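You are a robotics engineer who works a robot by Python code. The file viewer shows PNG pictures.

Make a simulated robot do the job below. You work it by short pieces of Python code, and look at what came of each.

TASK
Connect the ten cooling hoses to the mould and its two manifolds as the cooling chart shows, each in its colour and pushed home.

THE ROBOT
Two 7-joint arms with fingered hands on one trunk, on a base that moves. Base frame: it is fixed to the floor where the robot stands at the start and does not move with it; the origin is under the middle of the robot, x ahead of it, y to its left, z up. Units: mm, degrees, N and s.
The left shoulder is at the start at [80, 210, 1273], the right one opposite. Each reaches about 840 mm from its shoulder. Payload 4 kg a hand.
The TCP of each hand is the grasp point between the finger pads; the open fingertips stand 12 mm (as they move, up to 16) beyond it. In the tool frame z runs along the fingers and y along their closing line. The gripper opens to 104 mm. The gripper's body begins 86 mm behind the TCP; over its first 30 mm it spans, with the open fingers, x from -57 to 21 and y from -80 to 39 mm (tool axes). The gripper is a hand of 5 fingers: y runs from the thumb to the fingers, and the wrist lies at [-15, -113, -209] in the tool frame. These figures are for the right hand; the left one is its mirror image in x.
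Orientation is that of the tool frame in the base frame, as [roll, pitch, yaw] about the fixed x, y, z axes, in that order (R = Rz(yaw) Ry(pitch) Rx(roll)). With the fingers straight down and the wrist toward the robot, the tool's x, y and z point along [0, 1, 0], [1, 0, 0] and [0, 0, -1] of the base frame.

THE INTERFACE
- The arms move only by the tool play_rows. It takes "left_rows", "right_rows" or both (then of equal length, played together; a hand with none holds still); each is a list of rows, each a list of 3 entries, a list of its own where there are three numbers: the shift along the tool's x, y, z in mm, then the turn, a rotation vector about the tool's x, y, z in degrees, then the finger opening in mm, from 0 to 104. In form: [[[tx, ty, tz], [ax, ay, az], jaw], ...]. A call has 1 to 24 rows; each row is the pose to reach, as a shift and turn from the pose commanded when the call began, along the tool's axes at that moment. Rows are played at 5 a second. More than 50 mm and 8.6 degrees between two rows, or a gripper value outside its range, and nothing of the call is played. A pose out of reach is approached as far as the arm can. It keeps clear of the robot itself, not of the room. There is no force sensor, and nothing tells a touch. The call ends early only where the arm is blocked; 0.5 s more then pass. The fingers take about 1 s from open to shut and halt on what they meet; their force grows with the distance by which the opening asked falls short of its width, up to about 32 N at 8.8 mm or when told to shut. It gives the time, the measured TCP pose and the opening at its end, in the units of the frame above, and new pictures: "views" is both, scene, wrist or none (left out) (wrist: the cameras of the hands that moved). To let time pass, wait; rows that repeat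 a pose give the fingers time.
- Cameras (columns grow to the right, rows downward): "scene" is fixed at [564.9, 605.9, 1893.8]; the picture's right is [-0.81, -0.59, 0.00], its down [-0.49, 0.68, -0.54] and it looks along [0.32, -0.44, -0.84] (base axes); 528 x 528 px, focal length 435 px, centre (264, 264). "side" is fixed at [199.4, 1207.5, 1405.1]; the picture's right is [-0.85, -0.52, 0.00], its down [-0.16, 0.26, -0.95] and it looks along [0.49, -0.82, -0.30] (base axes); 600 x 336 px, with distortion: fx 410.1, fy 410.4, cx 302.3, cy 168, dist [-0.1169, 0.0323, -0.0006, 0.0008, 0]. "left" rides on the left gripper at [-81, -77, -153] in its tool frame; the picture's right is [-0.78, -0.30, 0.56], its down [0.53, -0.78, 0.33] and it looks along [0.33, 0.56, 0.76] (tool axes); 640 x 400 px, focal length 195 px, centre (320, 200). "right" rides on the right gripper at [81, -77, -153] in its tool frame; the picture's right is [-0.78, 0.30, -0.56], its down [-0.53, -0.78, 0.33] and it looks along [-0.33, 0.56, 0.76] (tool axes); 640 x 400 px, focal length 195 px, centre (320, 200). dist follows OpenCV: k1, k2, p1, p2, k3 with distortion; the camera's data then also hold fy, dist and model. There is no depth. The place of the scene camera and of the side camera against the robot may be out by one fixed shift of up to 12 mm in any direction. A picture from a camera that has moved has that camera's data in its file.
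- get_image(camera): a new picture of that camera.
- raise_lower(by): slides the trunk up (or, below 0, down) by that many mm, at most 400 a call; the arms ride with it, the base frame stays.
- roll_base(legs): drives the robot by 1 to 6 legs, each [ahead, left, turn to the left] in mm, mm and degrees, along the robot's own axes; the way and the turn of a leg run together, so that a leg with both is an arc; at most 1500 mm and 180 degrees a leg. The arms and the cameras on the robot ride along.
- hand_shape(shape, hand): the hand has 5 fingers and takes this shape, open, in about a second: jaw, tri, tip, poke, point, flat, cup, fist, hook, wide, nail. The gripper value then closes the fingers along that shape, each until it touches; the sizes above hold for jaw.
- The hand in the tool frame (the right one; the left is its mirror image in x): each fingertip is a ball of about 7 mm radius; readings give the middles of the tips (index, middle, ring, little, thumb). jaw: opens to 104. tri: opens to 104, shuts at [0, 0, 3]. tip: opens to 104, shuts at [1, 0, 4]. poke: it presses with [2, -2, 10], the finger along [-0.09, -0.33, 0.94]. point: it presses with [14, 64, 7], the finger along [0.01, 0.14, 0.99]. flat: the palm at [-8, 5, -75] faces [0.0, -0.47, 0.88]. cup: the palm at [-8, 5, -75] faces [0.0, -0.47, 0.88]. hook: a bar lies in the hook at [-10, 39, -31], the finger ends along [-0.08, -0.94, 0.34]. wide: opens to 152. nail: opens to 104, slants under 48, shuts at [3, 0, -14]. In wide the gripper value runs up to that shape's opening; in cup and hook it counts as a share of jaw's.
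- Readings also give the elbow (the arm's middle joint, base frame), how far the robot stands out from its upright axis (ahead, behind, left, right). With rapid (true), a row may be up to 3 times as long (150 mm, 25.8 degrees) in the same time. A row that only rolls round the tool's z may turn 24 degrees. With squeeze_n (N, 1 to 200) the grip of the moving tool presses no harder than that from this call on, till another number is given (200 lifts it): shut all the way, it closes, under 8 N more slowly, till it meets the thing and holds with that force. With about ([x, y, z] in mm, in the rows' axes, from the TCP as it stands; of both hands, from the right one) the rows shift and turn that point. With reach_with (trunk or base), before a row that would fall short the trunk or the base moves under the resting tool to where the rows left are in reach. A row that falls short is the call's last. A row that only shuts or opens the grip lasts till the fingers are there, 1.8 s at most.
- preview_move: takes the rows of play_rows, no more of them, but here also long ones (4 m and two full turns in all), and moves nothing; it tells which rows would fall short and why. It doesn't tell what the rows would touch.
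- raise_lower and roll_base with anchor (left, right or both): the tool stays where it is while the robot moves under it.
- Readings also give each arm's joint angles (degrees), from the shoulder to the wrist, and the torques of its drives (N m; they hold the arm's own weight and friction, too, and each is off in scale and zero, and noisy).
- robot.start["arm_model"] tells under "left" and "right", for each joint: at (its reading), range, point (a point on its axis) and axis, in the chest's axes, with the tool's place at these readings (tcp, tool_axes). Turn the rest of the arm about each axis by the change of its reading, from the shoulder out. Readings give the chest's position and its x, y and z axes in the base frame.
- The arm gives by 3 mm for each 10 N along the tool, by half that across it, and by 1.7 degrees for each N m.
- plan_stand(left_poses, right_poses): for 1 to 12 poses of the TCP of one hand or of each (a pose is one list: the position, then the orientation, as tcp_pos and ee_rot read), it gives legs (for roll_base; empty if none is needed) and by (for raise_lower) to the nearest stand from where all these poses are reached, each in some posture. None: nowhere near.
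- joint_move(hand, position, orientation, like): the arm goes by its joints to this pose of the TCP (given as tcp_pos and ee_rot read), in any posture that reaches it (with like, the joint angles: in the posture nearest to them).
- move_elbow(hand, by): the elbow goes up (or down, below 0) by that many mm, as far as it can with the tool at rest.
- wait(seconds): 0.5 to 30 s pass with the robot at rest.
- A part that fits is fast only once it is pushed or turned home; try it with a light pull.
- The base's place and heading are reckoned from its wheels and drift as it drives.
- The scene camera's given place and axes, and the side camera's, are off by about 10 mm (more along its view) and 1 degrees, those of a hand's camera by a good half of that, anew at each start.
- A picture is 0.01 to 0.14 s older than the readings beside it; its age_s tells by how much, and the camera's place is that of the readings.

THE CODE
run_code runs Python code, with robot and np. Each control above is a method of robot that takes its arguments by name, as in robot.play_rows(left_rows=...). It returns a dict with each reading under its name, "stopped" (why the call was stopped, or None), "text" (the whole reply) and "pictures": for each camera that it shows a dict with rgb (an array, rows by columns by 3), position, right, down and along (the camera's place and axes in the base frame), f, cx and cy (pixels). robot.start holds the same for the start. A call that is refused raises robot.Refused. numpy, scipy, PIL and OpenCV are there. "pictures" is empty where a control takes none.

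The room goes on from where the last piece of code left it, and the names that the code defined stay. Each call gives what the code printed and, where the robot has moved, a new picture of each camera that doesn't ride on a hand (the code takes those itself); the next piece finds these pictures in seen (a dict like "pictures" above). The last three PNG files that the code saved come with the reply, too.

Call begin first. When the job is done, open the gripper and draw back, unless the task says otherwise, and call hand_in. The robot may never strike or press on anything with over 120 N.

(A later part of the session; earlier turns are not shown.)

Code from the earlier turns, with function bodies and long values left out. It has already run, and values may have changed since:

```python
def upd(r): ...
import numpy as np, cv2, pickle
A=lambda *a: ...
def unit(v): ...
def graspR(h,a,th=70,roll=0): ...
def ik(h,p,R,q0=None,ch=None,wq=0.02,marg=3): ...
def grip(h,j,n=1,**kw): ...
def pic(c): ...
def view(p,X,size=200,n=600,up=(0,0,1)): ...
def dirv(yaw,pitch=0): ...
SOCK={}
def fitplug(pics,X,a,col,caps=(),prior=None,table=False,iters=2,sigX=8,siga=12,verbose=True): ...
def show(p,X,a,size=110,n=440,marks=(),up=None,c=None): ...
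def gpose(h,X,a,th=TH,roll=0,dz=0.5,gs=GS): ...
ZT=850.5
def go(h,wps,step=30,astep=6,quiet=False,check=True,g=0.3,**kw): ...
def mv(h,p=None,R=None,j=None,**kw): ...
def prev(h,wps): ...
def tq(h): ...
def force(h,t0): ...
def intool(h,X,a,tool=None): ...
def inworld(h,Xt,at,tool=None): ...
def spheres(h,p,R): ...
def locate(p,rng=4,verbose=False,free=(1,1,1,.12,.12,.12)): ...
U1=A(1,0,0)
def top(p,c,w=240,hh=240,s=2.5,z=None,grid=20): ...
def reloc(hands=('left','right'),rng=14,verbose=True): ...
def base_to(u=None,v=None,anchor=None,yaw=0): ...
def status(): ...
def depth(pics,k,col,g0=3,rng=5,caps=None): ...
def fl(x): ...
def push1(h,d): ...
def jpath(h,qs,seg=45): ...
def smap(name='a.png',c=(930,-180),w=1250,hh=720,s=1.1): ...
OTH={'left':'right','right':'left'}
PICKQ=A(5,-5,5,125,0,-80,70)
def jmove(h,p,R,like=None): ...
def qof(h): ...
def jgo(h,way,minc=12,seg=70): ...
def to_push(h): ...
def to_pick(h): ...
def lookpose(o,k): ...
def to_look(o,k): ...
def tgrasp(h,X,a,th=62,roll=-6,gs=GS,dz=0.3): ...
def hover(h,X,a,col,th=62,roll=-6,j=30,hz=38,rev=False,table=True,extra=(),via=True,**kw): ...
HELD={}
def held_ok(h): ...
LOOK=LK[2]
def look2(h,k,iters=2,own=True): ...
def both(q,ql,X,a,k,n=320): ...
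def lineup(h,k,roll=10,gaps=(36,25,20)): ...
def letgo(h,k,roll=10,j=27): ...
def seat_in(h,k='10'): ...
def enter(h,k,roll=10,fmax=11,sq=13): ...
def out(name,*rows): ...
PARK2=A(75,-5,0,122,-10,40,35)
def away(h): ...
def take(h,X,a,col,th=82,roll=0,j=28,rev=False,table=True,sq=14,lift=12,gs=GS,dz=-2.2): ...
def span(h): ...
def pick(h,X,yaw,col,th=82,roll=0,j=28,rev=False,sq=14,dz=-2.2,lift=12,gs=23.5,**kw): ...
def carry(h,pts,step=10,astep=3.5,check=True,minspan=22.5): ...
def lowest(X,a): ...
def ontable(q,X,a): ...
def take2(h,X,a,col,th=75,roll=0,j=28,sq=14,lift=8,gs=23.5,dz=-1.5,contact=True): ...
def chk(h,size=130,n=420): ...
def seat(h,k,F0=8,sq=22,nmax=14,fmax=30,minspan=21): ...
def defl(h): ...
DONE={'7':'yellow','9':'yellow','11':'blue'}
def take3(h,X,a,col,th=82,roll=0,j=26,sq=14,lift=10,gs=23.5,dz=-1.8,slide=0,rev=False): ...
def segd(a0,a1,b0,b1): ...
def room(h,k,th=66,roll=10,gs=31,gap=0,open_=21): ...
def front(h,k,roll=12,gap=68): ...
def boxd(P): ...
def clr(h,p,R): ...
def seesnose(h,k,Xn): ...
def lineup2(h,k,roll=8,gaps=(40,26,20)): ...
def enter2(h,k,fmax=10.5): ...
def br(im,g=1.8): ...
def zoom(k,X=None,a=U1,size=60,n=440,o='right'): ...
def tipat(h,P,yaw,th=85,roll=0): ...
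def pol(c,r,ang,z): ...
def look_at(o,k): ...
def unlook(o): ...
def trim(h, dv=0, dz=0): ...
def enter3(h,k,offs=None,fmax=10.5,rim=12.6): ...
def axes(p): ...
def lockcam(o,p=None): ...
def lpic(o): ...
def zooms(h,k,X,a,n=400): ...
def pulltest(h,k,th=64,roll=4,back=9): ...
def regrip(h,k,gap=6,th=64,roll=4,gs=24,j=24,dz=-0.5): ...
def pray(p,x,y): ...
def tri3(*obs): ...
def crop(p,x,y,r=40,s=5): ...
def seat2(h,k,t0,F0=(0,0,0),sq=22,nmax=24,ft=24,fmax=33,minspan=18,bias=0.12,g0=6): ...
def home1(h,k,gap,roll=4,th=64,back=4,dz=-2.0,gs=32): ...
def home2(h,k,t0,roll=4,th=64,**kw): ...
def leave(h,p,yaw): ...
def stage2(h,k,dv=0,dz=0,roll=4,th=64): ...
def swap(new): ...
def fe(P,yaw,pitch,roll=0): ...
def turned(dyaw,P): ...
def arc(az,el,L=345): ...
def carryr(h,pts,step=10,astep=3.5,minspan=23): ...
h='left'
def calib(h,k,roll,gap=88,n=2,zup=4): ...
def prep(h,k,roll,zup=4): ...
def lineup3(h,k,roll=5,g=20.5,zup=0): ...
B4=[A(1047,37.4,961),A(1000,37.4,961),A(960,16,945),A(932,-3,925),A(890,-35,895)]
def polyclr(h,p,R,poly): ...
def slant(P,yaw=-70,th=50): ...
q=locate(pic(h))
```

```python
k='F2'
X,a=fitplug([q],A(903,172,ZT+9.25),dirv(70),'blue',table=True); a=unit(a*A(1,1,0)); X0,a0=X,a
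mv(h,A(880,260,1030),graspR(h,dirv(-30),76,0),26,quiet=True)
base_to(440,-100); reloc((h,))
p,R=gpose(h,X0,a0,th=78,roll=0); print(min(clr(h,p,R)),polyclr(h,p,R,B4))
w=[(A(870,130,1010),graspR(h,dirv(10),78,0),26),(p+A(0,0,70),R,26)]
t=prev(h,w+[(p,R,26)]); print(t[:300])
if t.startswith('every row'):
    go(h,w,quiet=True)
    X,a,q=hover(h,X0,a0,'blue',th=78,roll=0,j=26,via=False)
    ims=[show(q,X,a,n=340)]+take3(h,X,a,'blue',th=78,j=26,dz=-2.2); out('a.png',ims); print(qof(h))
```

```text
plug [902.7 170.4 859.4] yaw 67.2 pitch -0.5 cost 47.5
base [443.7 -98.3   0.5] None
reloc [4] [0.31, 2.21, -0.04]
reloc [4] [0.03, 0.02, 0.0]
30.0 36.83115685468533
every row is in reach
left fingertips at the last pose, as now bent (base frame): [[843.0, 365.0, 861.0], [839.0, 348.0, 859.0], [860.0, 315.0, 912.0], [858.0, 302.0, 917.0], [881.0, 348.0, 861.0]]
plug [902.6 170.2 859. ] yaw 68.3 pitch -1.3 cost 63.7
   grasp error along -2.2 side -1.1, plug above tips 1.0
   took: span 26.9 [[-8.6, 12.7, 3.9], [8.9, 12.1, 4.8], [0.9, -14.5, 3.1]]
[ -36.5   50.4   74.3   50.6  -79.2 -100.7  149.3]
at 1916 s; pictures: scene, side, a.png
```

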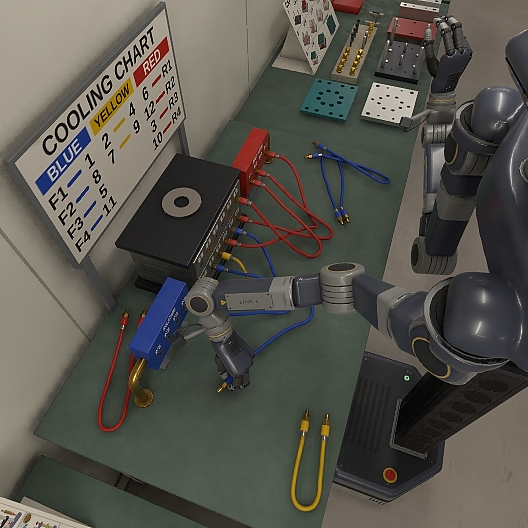

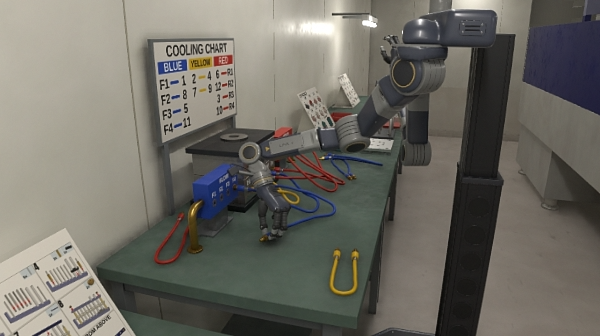

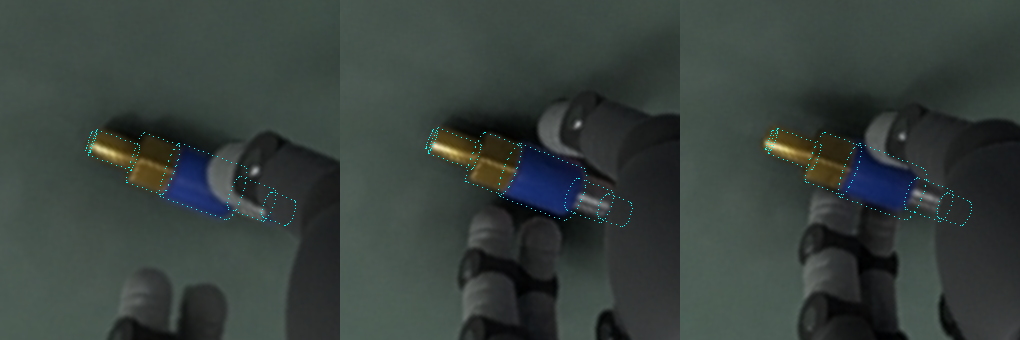

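```python
carry(h,[(A(912,160,895),dirv(52,8),0),(A(928,144,935),dirv(30,12),2),(A(945,130,968),dirv(8,5),4)],minspan=23.5,step=10)
base_to(478,95,anchor=h); upd(robot.move_elbow(hand=h,by=-60)); reloc((h,)); print(qof(h),span(h))
i0=prep(h,k,5); ims=lineup3(h,k,5)
out('b.png',[i0,np.vstack(ims[:2]),ims[2]])
```

```text
spans [26.9, 27.6, 27.6] at [922.  127.4 969.8] q [-64.  38.  70.  91. -69. -87.  93.]
base [476.4  93.2   0.6] None
reloc [3] [-1.61, 0.79, 0.02]
reloc [3] [-0.01, 0.0, -0.0]
[ -67.3   37.3   38.6   74.   -60.5 -110.5  124.4] 28.7
   spans [28.7] at [935.8 126.1 972.6] q [ -63.   39.   38.   73.  -59. -108.  112.]
   spans [29.3] at [937.7 127.  968.2] q [ -63.   39.   38.   73.  -58. -108.  113.]
   F2 gap 87.2 tip dv 2.5 dz 5.9 yaw 5.5 pitch 0.8 | th 79 side 3 w 12.4 lab 4/4
   spans [29.3] at [942.2 127.8 967.6] q [ -63.   38.   37.   74.  -57. -106.  107.]
   F2 gap 83.5 tip dv 0.6 dz 3.5 yaw 2.0 pitch -1.8 | th 78 side 5 w 12.2 lab 4/4
   lock right [ 1.2 -0.4  1.6] [ 0.  -0.1 -0. ]
   clearance 7.0 room {}
   F2 gap 47.8 tip dv -0.7 dz 0.4 yaw -3.9 pitch 1.4 | th 79 side 1 w 12.2 lab 3/4
   tip [-3.5  0.2  0.2] span 28.6
at 1936 s; pictures: scene, side, b.png
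```

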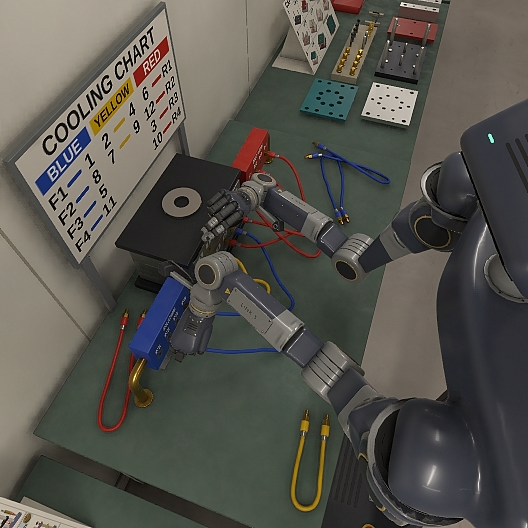

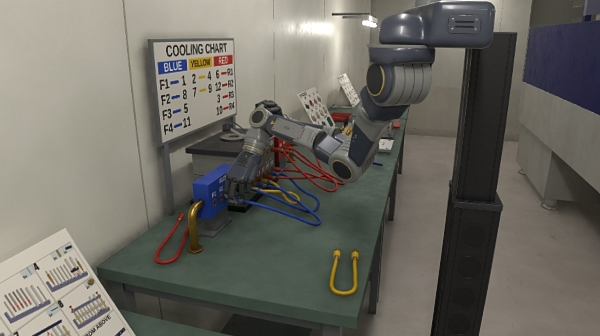

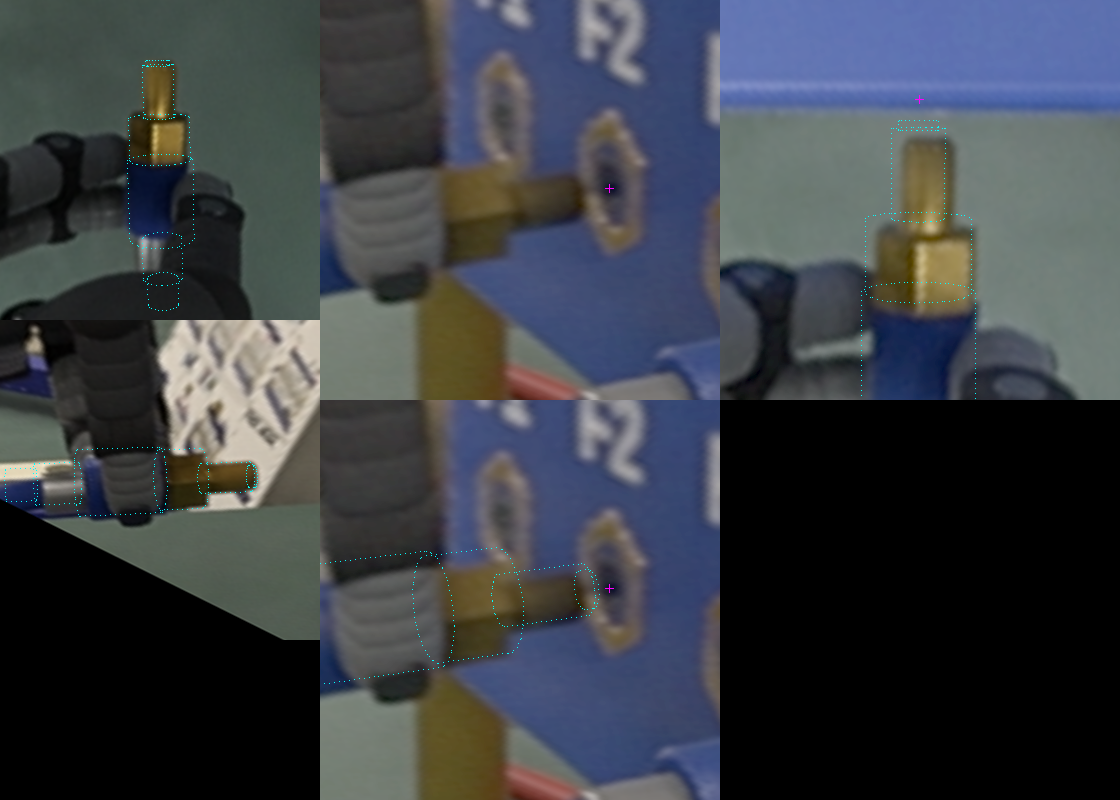

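```python
def trimu(h,du):
    Xt,at,col=HELD[h]; X,a=inworld(h,Xt,at); HELD[h]=intool(h,X+A(du,0,0),a)+(col,)
trimu(h,-2); t0=stage2(h,k,-1.1,-1.2)
```

```text
try [0. 0.] 16.2(-0.3,1.1)F2 14.4(-0.7,-1.3)F1 13.4(0.4,1.1)F2 13.1(0.3,1.2)F4
   try [0.  1.7] 16.5(-0.7,3.6)F1 15.7(-0.8,2.5)F2 15.6(0.5,1.0)F3 13.8(-0.8,2.6)F7
   try [-1.6  0.4] 18.0(-1.8,0.2)F1 14.7(-2.0,1.5)F1 14.2(-1.9,1.1)F2 14.5(-1.4,-0.2)F6
   try [1.6 0.4] 15.6(3.3,0.7)F3 15.3(2.9,0.2)F3 15.1(2.6,0.2)F5
   try [ 0.  -1.6] 15.5(-2.3,-3.4)F0 14.0(-0.4,-0.9)F2 13.6(0.1,-1.1)F3 10.4(0.0,-1.1)F5
   enter 11:F[8, -1, 0] s27 9:F[8, -1, 1] s27 9:F[12, -1, 0] s27
at 1959 s; pictures: scene, side, a.png
```

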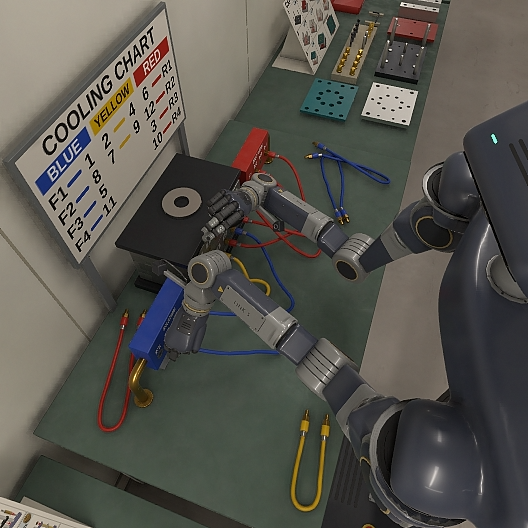

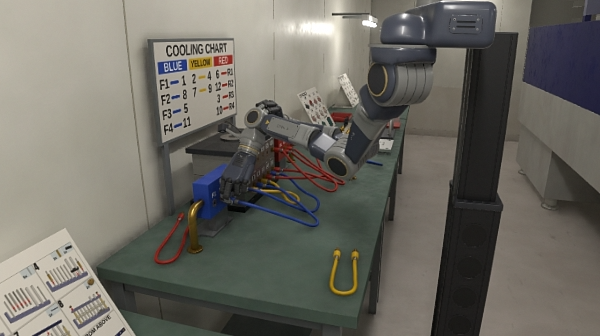

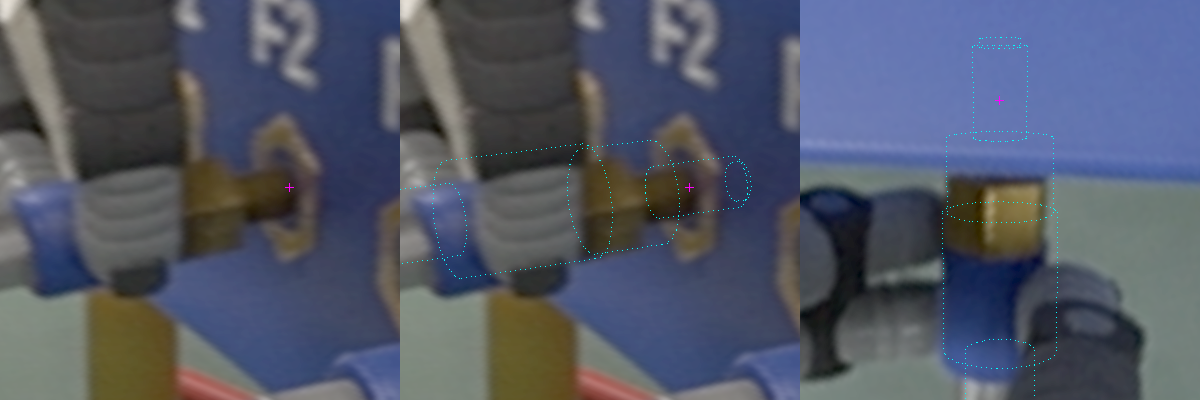

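```python
def workin(h,k,F0,first=(0,1.8),fmax=15,n=12):
    col=HELD[h][2]; o=OTH[h]; t0=tq(h); grip(h,0,squeeze_n=18); wig=[first,(-1.3,0),(0,1),(2.4,0),(0,-1.5),(-1.1,0),(0,1.5),(0,-1)]; F=A(F0,0,0); log=[]
    for i in range(n):
        w=wig[i] if i<len(wig) else (0,0)
        push1(h,[1.5 if F[0]<fmax-3 else 0,w[0],w[1]]); F=force(h,t0)+A(F0,0,0); d=fl(depth([lpic(o)],k,col,9,6))[0]
        log.append('%.1f/%.1f:F%s s%.0f'%(d[0],d[1],F.round(0).astype(int).tolist(),span(h)))
        if d[0]<7.3 or span(h)<22: break
    print('   work',' | '.join(log)); return d[0]
d=workin(h,k,12); out('a.png',zooms(h,k,SOCK[k]-A(6,0,0),U1))
```

```text
work 11.8/8.8:F[9, 0, 2] s26 | 7.2/3.5:F[7, 0, 1] s27
at 1961 s; pictures: scene, side, a.png
```

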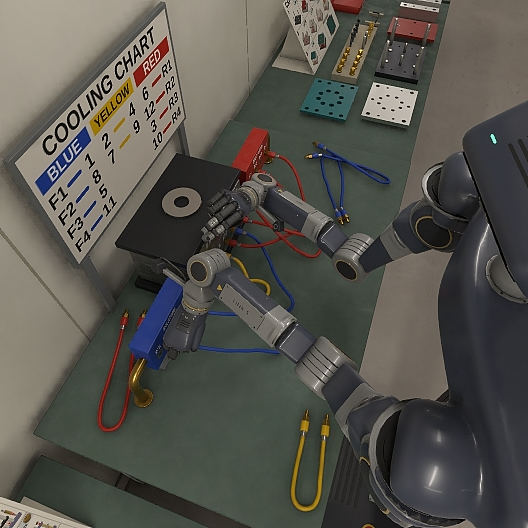

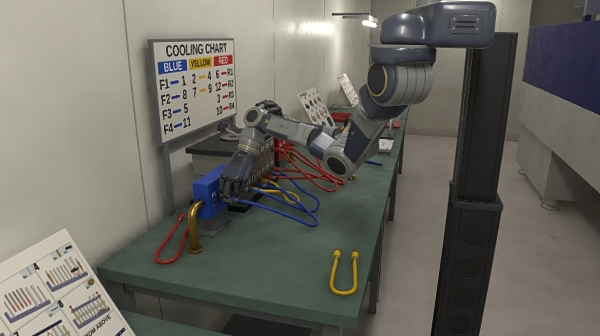

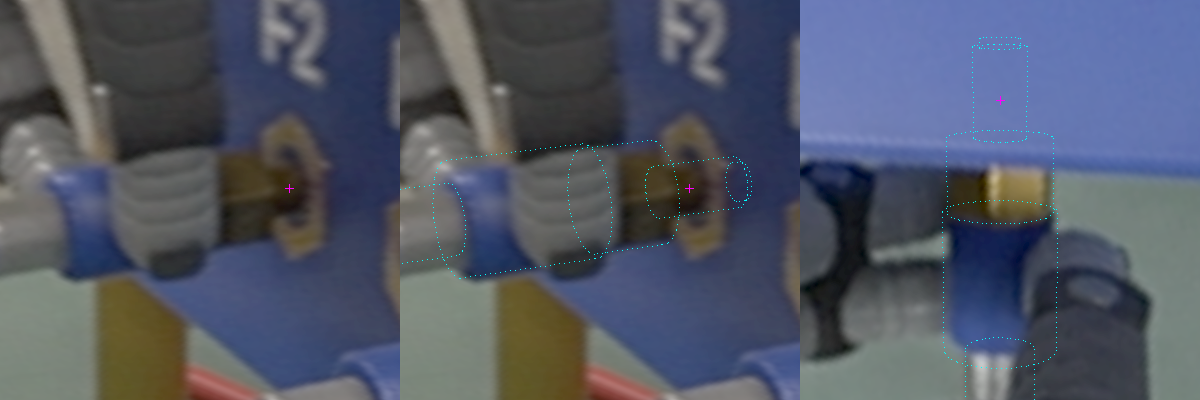

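```python
def finish(h,k,roll=4,th=64,back=3,gap=6.3):
    t0,ims=home1(h,k,gap,roll=roll,th=th,back=back)
    if span(h)<22.5 or span(h)>29.5: print('odd grip'); out('a.png',ims); return t0
    i2=home2(h,k,t0,roll=roll,th=th); out('a.png',ims+i2); print(sorted(DONE)); return t0
push1(h,[1.5,0,0]); t0=finish(h,k)
```

```text
regrip off [-1.6  0.6  0. ] err [-1.1 -0.1  0.4]
   span 24.9 [[-9.6, 12.2, 3.9], [9.9, 9.6, 4.0], [0.2, -14.0, 3.2]] [0.9 0.3 0. ] [[-0.8, 7.2], [5.2, 7.0]]
   seat 7.8:F[9, -2, -3] s20 t3 | 8.5:F[14, -4, -4] s20 t3 | 8.0:F[16, -4, -4] s20 t6 | 7.8:F[20, -4, -5] s20 t6 | 8.0:F[21, -5, -5] s20 t8 | 7.0:F[22, -4, -5] s20 t8 | 6.5:F[23, -5, -5] s20 t8 | 6.8:F[21, -5, -2] s20 t8 | 6.8:F[25, -4, -5] s21 t8 | 7.0:F[24, -4, -6] s20 t8 | 6.8:F[26, -4, -7] s20 t8 | 2.8:F[18, -5, -3] s20 t8 | 1.8:F[23, -4, -3] s20 t8 cum [1.2 1.5]
   regrip off [-0.9 -1.2  0. ] err [-0.   0.   0.5]
   pull F[-4, 1, 1] F[-9, 2, 2] F[-9, 0, 2] F[-12, 1, 1] span 26.9
   gap [[0.0, 0.5], [-0.8, 0.8]] labels 4 2
['10', '11', '12', '6', '7', '8', '9', 'F2', 'F4', 'R1', 'R2', 'R4']
at 1986 s; pictures: scene, side, a.png
```

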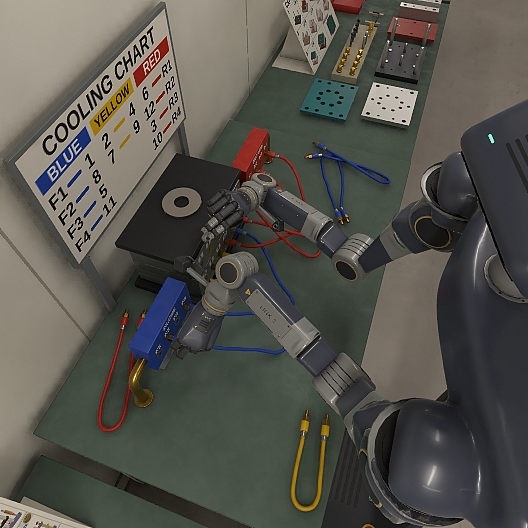

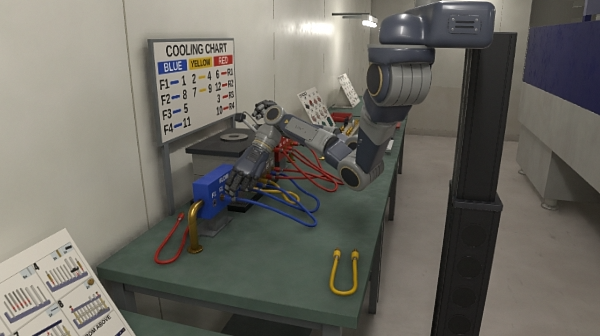

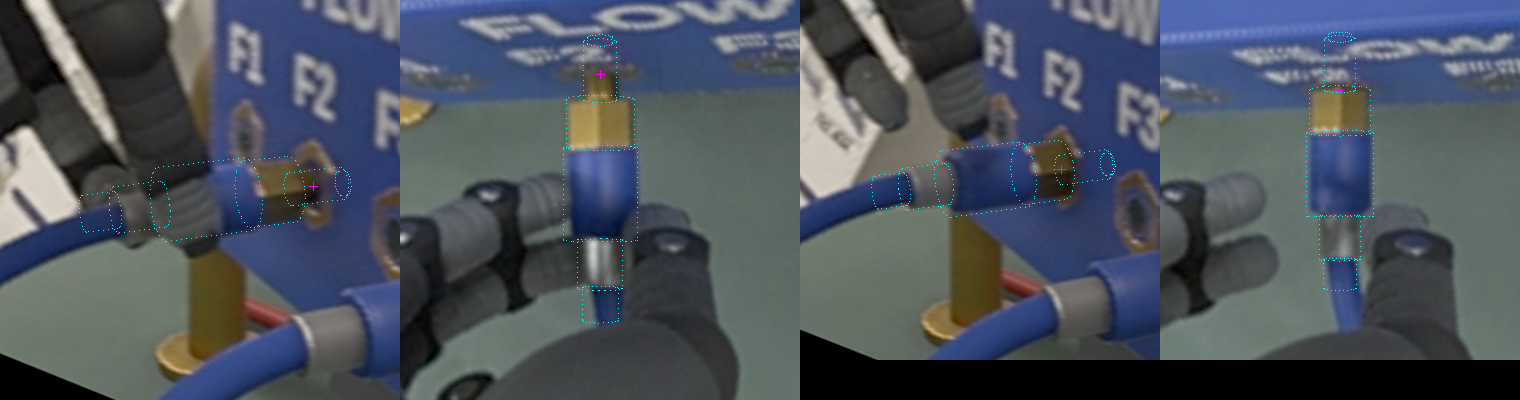

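```python
leave('left',(880,150,1080),-60)
status()
print(DONE.keys())
import inspect
```

```text
right [ 700.5 -413.2 1388.9] q [ 71.  -4.   3. 121.  -9.  40.  34.] elbow [ 542.2  -70.5 1035.3]
left [ 881.   151.8 1080. ] q [ -63.   19.   27.  122.  -37. -105.   48.] elbow [ 582.4  234.2 1040.8]
dict_keys(['7', '9', '11', '10', 'R4', '12', 'R2', '6', 'R1', 'F4', '8', 'F2'])
at 1992 s; pictures: scene, side
```

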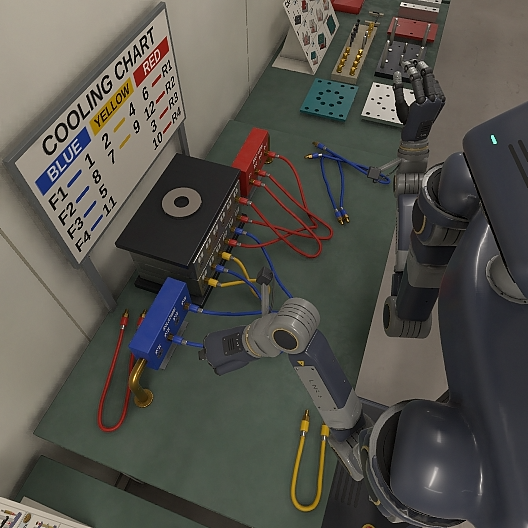

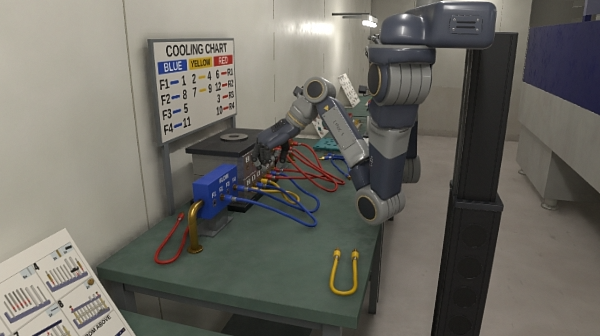

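```python
smap('a.png')
import types
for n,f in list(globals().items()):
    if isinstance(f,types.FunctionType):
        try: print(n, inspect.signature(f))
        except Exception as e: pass
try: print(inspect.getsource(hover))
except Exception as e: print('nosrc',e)
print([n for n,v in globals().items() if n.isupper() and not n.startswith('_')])
```

```text
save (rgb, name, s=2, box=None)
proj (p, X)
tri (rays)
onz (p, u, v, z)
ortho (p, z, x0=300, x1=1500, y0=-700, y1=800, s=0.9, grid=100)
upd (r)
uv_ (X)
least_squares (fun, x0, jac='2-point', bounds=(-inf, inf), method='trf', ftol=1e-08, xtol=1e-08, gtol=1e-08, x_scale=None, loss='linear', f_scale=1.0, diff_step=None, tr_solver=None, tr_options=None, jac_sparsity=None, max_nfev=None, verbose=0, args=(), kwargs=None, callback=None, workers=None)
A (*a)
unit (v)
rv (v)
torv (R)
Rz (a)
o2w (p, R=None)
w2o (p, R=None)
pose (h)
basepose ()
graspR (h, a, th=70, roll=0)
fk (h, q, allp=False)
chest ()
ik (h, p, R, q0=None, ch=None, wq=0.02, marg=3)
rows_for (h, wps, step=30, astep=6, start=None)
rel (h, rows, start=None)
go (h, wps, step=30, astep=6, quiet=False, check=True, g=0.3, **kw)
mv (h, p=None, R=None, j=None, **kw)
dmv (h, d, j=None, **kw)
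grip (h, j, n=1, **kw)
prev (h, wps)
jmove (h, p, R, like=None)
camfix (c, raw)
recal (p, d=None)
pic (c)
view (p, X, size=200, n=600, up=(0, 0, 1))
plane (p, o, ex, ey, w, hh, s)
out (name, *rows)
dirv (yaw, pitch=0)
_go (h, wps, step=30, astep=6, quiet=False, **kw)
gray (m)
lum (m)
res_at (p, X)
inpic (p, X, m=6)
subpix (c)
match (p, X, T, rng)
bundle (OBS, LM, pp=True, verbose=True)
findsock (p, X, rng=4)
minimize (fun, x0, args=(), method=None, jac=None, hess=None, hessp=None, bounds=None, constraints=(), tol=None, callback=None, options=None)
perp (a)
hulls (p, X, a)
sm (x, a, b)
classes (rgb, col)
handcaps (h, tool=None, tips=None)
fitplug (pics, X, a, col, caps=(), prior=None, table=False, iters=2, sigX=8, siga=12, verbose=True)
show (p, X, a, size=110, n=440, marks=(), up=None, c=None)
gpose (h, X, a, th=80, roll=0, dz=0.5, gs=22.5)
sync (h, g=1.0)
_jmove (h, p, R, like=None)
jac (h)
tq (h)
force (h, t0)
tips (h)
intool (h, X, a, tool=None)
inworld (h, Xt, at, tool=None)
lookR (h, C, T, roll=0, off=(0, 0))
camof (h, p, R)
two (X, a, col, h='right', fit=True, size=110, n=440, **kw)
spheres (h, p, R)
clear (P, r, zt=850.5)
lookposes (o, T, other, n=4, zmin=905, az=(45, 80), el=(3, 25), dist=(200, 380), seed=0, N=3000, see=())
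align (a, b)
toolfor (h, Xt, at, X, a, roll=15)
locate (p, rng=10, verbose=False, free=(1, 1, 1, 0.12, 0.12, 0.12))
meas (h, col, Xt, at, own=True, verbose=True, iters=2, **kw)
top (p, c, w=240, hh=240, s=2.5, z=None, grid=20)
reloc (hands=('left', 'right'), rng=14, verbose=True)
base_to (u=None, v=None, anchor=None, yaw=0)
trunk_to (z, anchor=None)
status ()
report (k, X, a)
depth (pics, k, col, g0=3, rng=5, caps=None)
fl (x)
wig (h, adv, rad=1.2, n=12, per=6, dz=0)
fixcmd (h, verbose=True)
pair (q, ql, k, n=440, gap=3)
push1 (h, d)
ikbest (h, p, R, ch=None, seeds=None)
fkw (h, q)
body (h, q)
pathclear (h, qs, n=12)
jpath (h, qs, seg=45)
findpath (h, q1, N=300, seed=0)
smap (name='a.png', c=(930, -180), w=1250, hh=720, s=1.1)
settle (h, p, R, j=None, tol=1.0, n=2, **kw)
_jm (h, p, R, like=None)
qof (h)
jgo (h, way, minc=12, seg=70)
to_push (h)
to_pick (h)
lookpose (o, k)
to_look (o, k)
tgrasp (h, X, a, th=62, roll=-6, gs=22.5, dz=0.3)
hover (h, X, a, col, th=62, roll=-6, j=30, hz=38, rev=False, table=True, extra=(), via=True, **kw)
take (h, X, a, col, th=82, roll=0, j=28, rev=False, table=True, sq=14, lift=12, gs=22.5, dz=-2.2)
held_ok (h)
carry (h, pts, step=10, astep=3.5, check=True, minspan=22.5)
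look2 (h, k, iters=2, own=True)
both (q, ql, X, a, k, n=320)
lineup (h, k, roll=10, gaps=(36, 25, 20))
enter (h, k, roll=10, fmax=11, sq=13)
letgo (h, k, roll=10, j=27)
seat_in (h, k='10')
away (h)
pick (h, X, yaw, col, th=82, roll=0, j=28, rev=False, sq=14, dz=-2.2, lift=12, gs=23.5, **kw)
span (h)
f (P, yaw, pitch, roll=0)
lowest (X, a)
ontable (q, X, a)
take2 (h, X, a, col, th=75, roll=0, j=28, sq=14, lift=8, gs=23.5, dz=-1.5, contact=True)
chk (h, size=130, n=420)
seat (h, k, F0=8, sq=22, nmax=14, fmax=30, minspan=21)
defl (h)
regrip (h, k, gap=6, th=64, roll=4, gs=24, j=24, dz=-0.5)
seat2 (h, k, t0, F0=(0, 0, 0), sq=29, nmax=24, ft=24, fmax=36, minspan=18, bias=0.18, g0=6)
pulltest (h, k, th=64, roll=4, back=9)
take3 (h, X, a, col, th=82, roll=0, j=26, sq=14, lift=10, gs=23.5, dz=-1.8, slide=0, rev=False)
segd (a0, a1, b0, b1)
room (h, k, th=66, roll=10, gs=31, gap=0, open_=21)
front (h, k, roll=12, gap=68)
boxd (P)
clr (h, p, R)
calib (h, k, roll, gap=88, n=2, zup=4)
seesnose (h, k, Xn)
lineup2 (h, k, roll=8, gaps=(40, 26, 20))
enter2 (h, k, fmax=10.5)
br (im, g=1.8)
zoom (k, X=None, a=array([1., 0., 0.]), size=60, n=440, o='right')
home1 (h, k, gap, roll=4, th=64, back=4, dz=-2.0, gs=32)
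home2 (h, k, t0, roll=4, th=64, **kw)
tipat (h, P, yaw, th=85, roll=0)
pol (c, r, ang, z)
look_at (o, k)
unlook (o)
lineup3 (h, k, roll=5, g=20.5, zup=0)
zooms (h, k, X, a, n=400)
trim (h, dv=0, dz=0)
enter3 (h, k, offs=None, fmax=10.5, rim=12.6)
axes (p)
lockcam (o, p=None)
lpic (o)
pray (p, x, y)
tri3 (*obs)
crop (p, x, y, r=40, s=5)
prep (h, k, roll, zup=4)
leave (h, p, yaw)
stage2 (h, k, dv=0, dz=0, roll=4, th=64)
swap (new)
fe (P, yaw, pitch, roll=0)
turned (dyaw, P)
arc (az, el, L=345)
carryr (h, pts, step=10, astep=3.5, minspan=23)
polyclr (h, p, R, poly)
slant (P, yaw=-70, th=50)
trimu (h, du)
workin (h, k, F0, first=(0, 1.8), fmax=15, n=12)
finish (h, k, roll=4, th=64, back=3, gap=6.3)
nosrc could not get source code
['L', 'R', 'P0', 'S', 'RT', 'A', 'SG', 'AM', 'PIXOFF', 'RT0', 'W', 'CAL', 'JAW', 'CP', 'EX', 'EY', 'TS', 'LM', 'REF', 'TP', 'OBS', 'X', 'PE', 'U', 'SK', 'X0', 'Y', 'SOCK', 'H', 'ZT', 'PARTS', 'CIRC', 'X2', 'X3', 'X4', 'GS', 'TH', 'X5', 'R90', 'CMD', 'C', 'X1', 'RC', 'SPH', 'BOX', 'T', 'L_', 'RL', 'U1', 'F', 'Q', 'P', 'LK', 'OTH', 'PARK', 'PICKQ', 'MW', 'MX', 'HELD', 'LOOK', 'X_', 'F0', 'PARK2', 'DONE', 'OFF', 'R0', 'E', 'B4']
at 1992 s; pictures: a.png
```

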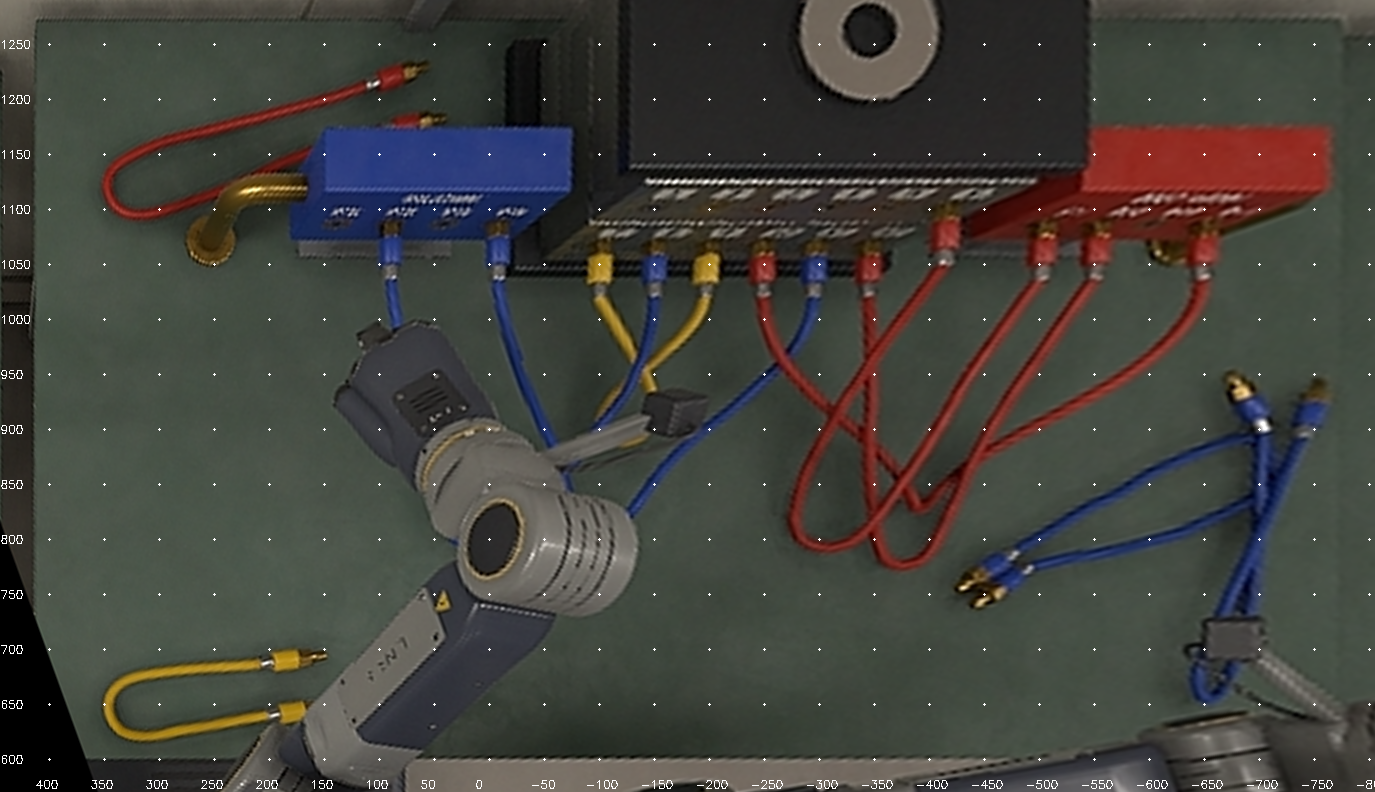

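```python
for o in ['right','left']:
    for k in ['2','4']:
        r=lookpose(o,k)
        print(o,k,SOCK[k].round(0))
        for x in r: print(np.round(x,2))
print(LOOK, PARK2, PICKQ)
import dis
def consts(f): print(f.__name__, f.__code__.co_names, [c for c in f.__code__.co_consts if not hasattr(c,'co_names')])
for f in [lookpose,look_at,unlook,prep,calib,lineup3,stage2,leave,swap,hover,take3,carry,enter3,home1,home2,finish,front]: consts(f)
```

```text
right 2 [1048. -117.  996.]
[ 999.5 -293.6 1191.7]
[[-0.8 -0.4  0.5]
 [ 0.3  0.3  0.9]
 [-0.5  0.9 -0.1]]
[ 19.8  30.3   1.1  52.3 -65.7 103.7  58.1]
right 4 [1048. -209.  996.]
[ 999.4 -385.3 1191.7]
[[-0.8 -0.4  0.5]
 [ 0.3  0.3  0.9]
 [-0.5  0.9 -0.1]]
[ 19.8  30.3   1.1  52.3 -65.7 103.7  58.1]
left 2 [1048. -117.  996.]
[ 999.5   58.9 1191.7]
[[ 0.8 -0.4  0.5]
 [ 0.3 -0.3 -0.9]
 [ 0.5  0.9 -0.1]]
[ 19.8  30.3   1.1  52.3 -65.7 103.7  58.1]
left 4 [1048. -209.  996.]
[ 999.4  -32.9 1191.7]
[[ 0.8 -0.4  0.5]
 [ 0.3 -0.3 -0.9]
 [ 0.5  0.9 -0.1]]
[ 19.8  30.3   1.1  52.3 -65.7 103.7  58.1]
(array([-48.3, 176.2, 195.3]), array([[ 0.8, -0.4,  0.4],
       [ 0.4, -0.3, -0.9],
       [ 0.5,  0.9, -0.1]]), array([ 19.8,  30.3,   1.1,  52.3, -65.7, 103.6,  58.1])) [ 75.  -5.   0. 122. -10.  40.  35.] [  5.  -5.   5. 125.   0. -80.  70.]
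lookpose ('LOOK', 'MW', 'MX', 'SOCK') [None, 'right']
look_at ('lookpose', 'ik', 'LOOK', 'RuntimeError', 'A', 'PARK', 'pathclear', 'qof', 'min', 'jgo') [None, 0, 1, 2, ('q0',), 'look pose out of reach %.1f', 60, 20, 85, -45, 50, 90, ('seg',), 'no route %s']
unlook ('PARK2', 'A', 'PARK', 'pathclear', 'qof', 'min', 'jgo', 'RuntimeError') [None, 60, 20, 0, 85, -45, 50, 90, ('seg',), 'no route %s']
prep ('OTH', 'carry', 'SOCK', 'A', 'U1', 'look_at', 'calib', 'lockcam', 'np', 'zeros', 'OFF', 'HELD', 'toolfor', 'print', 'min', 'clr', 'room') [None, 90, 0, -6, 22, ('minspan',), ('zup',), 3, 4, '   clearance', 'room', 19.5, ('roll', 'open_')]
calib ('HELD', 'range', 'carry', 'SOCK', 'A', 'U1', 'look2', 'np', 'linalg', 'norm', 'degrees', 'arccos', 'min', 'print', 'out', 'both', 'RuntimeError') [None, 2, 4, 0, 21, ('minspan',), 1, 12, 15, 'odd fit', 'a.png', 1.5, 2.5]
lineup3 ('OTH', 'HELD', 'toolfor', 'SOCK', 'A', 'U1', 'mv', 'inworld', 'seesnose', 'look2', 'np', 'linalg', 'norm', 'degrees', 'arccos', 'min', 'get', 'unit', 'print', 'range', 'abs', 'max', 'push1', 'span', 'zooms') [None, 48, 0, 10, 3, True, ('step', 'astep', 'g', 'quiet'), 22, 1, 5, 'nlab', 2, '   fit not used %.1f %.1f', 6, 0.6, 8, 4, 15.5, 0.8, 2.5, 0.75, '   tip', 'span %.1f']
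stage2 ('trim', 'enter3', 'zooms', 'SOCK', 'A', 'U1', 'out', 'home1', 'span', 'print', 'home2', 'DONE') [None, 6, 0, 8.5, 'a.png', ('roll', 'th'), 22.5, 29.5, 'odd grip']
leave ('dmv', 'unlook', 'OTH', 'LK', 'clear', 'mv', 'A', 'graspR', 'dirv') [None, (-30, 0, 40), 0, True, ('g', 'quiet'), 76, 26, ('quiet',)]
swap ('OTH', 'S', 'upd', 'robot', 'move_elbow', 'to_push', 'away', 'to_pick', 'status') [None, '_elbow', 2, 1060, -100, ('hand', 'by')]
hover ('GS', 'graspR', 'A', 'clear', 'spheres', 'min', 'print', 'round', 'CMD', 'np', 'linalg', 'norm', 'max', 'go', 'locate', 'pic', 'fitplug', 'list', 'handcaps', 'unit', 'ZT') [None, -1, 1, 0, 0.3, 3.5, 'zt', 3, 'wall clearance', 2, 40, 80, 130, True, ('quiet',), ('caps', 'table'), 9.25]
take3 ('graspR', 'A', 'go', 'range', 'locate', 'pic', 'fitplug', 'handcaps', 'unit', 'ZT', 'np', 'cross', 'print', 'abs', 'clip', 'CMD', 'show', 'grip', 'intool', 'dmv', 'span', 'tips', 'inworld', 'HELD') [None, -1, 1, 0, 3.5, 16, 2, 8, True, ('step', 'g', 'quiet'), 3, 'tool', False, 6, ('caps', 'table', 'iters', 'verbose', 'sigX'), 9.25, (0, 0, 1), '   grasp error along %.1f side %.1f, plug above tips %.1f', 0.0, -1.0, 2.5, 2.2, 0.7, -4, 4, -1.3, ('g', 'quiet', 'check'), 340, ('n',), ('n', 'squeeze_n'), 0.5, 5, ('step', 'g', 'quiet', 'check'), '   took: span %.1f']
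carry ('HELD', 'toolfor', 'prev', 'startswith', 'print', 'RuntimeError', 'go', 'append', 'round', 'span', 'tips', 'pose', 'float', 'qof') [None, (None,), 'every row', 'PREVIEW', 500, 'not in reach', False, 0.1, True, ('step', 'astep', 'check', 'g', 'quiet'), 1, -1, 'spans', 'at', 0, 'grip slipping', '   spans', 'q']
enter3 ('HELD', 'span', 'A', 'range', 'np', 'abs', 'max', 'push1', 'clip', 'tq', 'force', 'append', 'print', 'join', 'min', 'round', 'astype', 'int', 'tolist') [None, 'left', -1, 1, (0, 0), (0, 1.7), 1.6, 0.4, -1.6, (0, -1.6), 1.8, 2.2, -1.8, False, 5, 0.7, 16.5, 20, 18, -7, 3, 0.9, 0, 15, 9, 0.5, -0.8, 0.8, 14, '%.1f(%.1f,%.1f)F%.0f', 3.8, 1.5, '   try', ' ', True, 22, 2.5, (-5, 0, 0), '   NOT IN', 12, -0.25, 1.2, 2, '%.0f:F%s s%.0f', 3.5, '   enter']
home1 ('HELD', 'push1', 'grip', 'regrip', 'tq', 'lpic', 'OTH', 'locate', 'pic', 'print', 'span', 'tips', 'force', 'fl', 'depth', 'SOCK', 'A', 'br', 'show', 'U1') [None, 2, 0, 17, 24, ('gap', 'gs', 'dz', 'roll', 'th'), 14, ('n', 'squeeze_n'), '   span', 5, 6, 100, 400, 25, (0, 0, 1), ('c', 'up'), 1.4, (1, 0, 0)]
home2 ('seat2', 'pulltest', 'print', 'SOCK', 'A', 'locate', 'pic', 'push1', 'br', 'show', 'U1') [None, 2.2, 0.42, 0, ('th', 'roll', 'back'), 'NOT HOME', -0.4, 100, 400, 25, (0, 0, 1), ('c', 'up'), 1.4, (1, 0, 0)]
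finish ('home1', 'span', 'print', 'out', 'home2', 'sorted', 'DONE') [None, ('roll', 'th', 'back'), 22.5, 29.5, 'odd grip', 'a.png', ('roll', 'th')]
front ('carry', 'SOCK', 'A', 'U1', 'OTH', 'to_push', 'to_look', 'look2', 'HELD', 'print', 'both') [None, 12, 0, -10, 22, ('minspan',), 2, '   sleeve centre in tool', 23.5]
at 1992 s; pictures: none, as the robot has not moved
```

```python
print({k:SOCK[k].round(1).tolist() for k in ['7','8','F3']})
mv('left',A(860,170,1120),graspR('left',dirv(-75),77,0),26,quiet=True)
base_to(310,0)
reloc(('left',))
status()
ps=pic('scene')
out('a.png',[top(ps,(680,230),300,200,3)])
for yaw in [-82]:
    p,R=gpose('left',A(646,158,ZT+9.25),dirv(yaw),77,0)
    print(ik('left',p,R))
```

```text
{'7': [1047.9, -71.5, 916.5], '8': [1047.8, -117.4, 916.5], 'F3': [1048.2, 81.4, 961.0]}
base [311.5   6.    0.7] None
reloc [15] [-2.3, -0.1, 0.1]
reloc [15] [-0.0, 0.02, -0.0]
right [ 536.8 -508.2 1389.3] q [ 71.  -4.   3. 121.  -9.  40.  34.] elbow [ 375.9 -165.4 1031.7]
left [ 691.9   77.2 1121.3] q [ -58.   24.   30.  132.  -28. -112.   25.] elbow [ 431.9  120.6 1054. ]
(array([-41.7, -33.7,  23.8, 111.7,   4.1, -42.5,  35.5]), np.float64(0.021720630162345027))
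at 1996 s; pictures: scene, side, a.png
```

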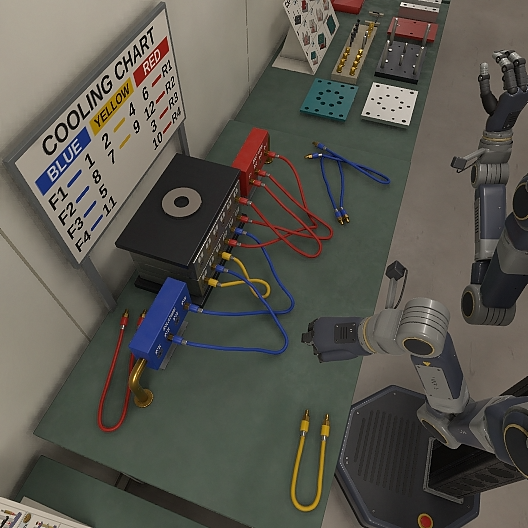

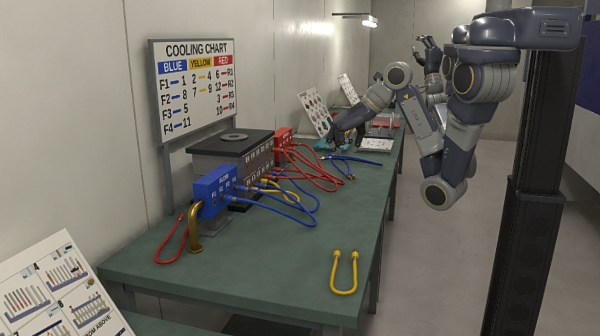

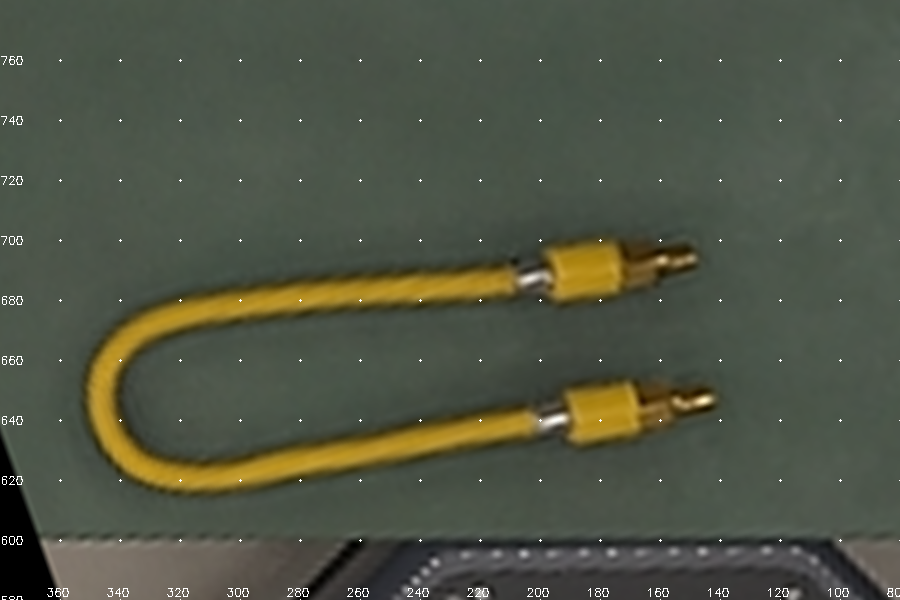

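```python
h='left'
X,a,q=hover(h,A(645,157,ZT+9.25),dirv(-82),'yellow',th=77,roll=0,j=26)
print(X,a)
out('a.png',[show(q,X,a)])
```

```text
plug [643.3 155.3 859.5] yaw -82.8 pitch -0.4 cost 24.4
[643.3 155.3 859.8] [ 0.1 -1.  -0. ]
at 1999 s; pictures: scene, side, a.png
```

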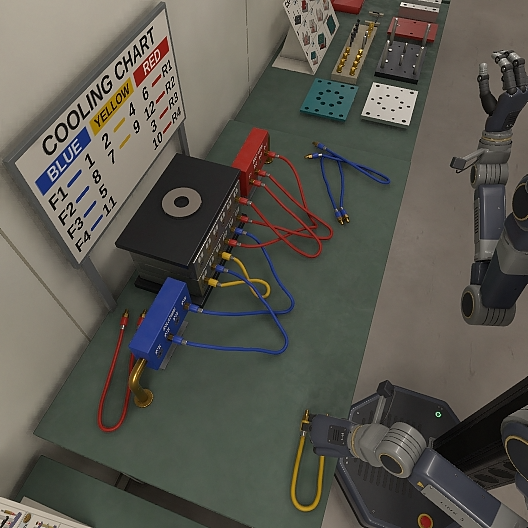

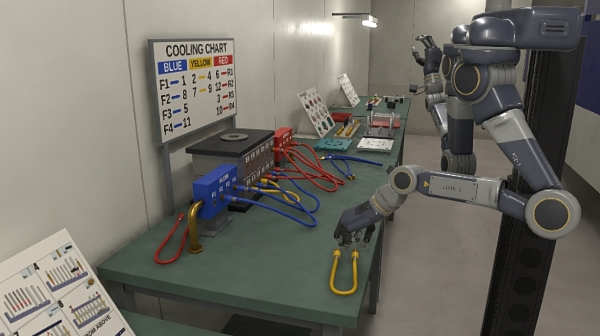

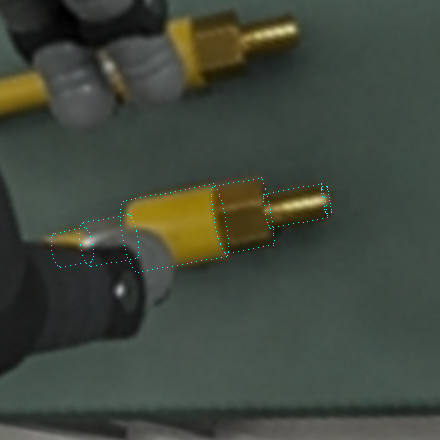

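```python
r=take3(h,X,a,'yellow',th=77,j=26,dz=-2.2)
print(span(h)); status()
out('a.png',[chk(h)] if not isinstance(chk(h),list) else chk(h))
```

```text
grasp error along -1.5 side -2.5, plug above tips 0.2
   grasp error along -0.9 side -0.4, plug above tips -0.8
   took: span 28.4 [[-9.0, 11.3, 5.1], [7.9, 12.3, 3.1], [1.3, -16.6, 3.1]]
28.400000000000002
right [ 536.8 -508.  1388.5] q [ 71.  -4.   3. 121.  -9.  40.  33.] elbow [ 377.8 -164.5 1034.1]
left [639.9 178.5 872.1] q [-45. -36.  25. 114.   4. -44.  38.] elbow [ 241.2  342.7 1100.3]
Traceback (most recent call last):
  File "code235", line 3, in <module>
    out('a.png',[chk(h)] if not isinstance(chk(h),list) else chk(h))
    ~~~^^^^^^^^^^^^^^^^^^^^^^^^^^^^^^^^^^^^^^^^^^^^^^^^^^^^^^^^^^^^^
  File "code89", line 6, in out
    hh=max(x.shape[0] for x in r); r=np.hstack([np.pad(x,((0,hh-x.shape[0]),(0,0),(0,0))) for x in r])
  File "code89", line 6, in <genexpr>
    hh=max(x.shape[0] for x in r); r=np.hstack([np.pad(x,((0,hh-x.shape[0]),(0,0),(0,0))) for x in r])
           ^^^^^^^
AttributeError: 'tuple' object has no attribute 'shape'
at 2004 s; pictures: scene, side
```

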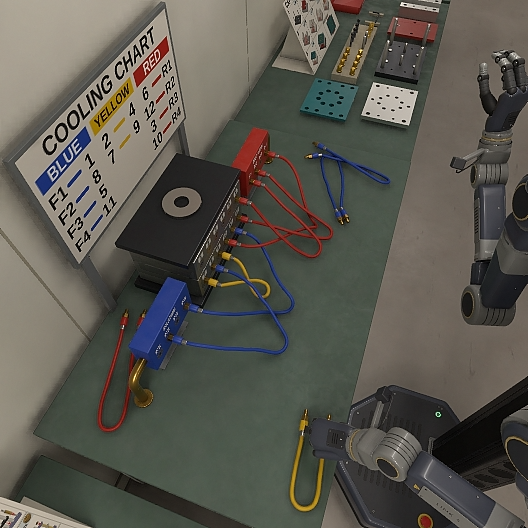

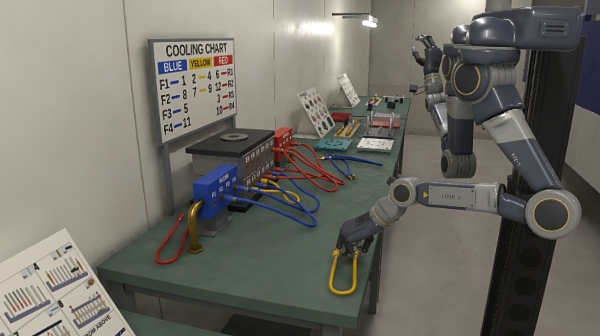

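```python
carry(h,[(A(680,170,920),dirv(-75,5),0),(A(740,190,1020),dirv(-55,15),0),(A(790,190,1150),dirv(-30,25),0),(A(800,170,1260),dirv(-10,30),0)],minspan=23.5,step=14,astep=4)
status()
ps=pic('scene'); pd=pic('side')
out('a.png',[view(ps,A(780,180,1080),520,500),view(pd,A(780,180,1080),520,500)])
```

```text
spans [28.4, 27.6, 28.5, 27.4] at [ 777.3  173.6 1251.6] q [ -54.   47.   27.  121.  -70. -103.   66.]
right [ 537.7 -508.  1387.9] q [ 71.  -5.   3. 121.  -9.  40.  34.] elbow [ 376.8 -163.2 1034.6]
left [ 777.3  173.6 1251.6] q [ -54.   47.   27.  121.  -70. -103.   66.] elbow [ 503.1   43.3 1114.9]
Traceback (most recent call last):
  File "code236", line 4, in <module>
    out('a.png',[view(ps,A(780,180,1080),520,500),view(pd,A(780,180,1080),520,500)])
    ~~~^^^^^^^^^^^^^^^^^^^^^^^^^^^^^^^^^^^^^^^^^^^^^^^^^^^^^^^^^^^^^^^^^^^^^^^^^^^^^
  File "code89", line 6, in out
    hh=max(x.shape[0] for x in r); r=np.hstack([np.pad(x,((0,hh-x.shape[0]),(0,0),(0,0))) for x in r])
  File "code89", line 6, in <genexpr>
    hh=max(x.shape[0] for x in r); r=np.hstack([np.pad(x,((0,hh-x.shape[0]),(0,0),(0,0))) for x in r])
           ^^^^^^^
AttributeError: 'dict' object has no attribute 'shape'
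at 2014 s; pictures: scene, side
```

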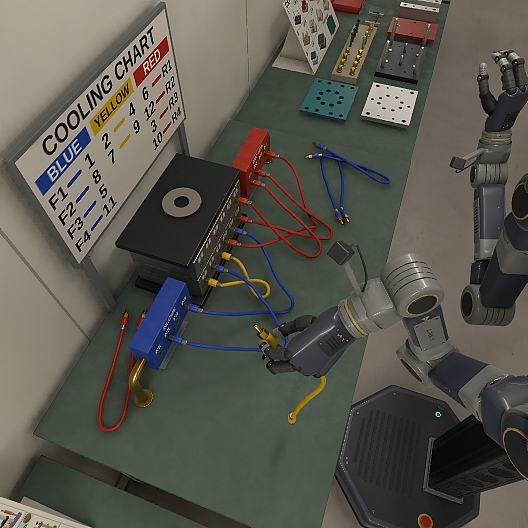

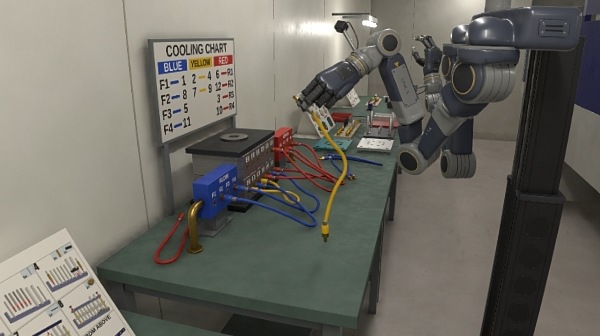

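```python
ps=pic('scene')
out('a.png',[top(ps,(860,-100),560,420,2)])
```

```text
at 2018 s; pictures: a.png
```

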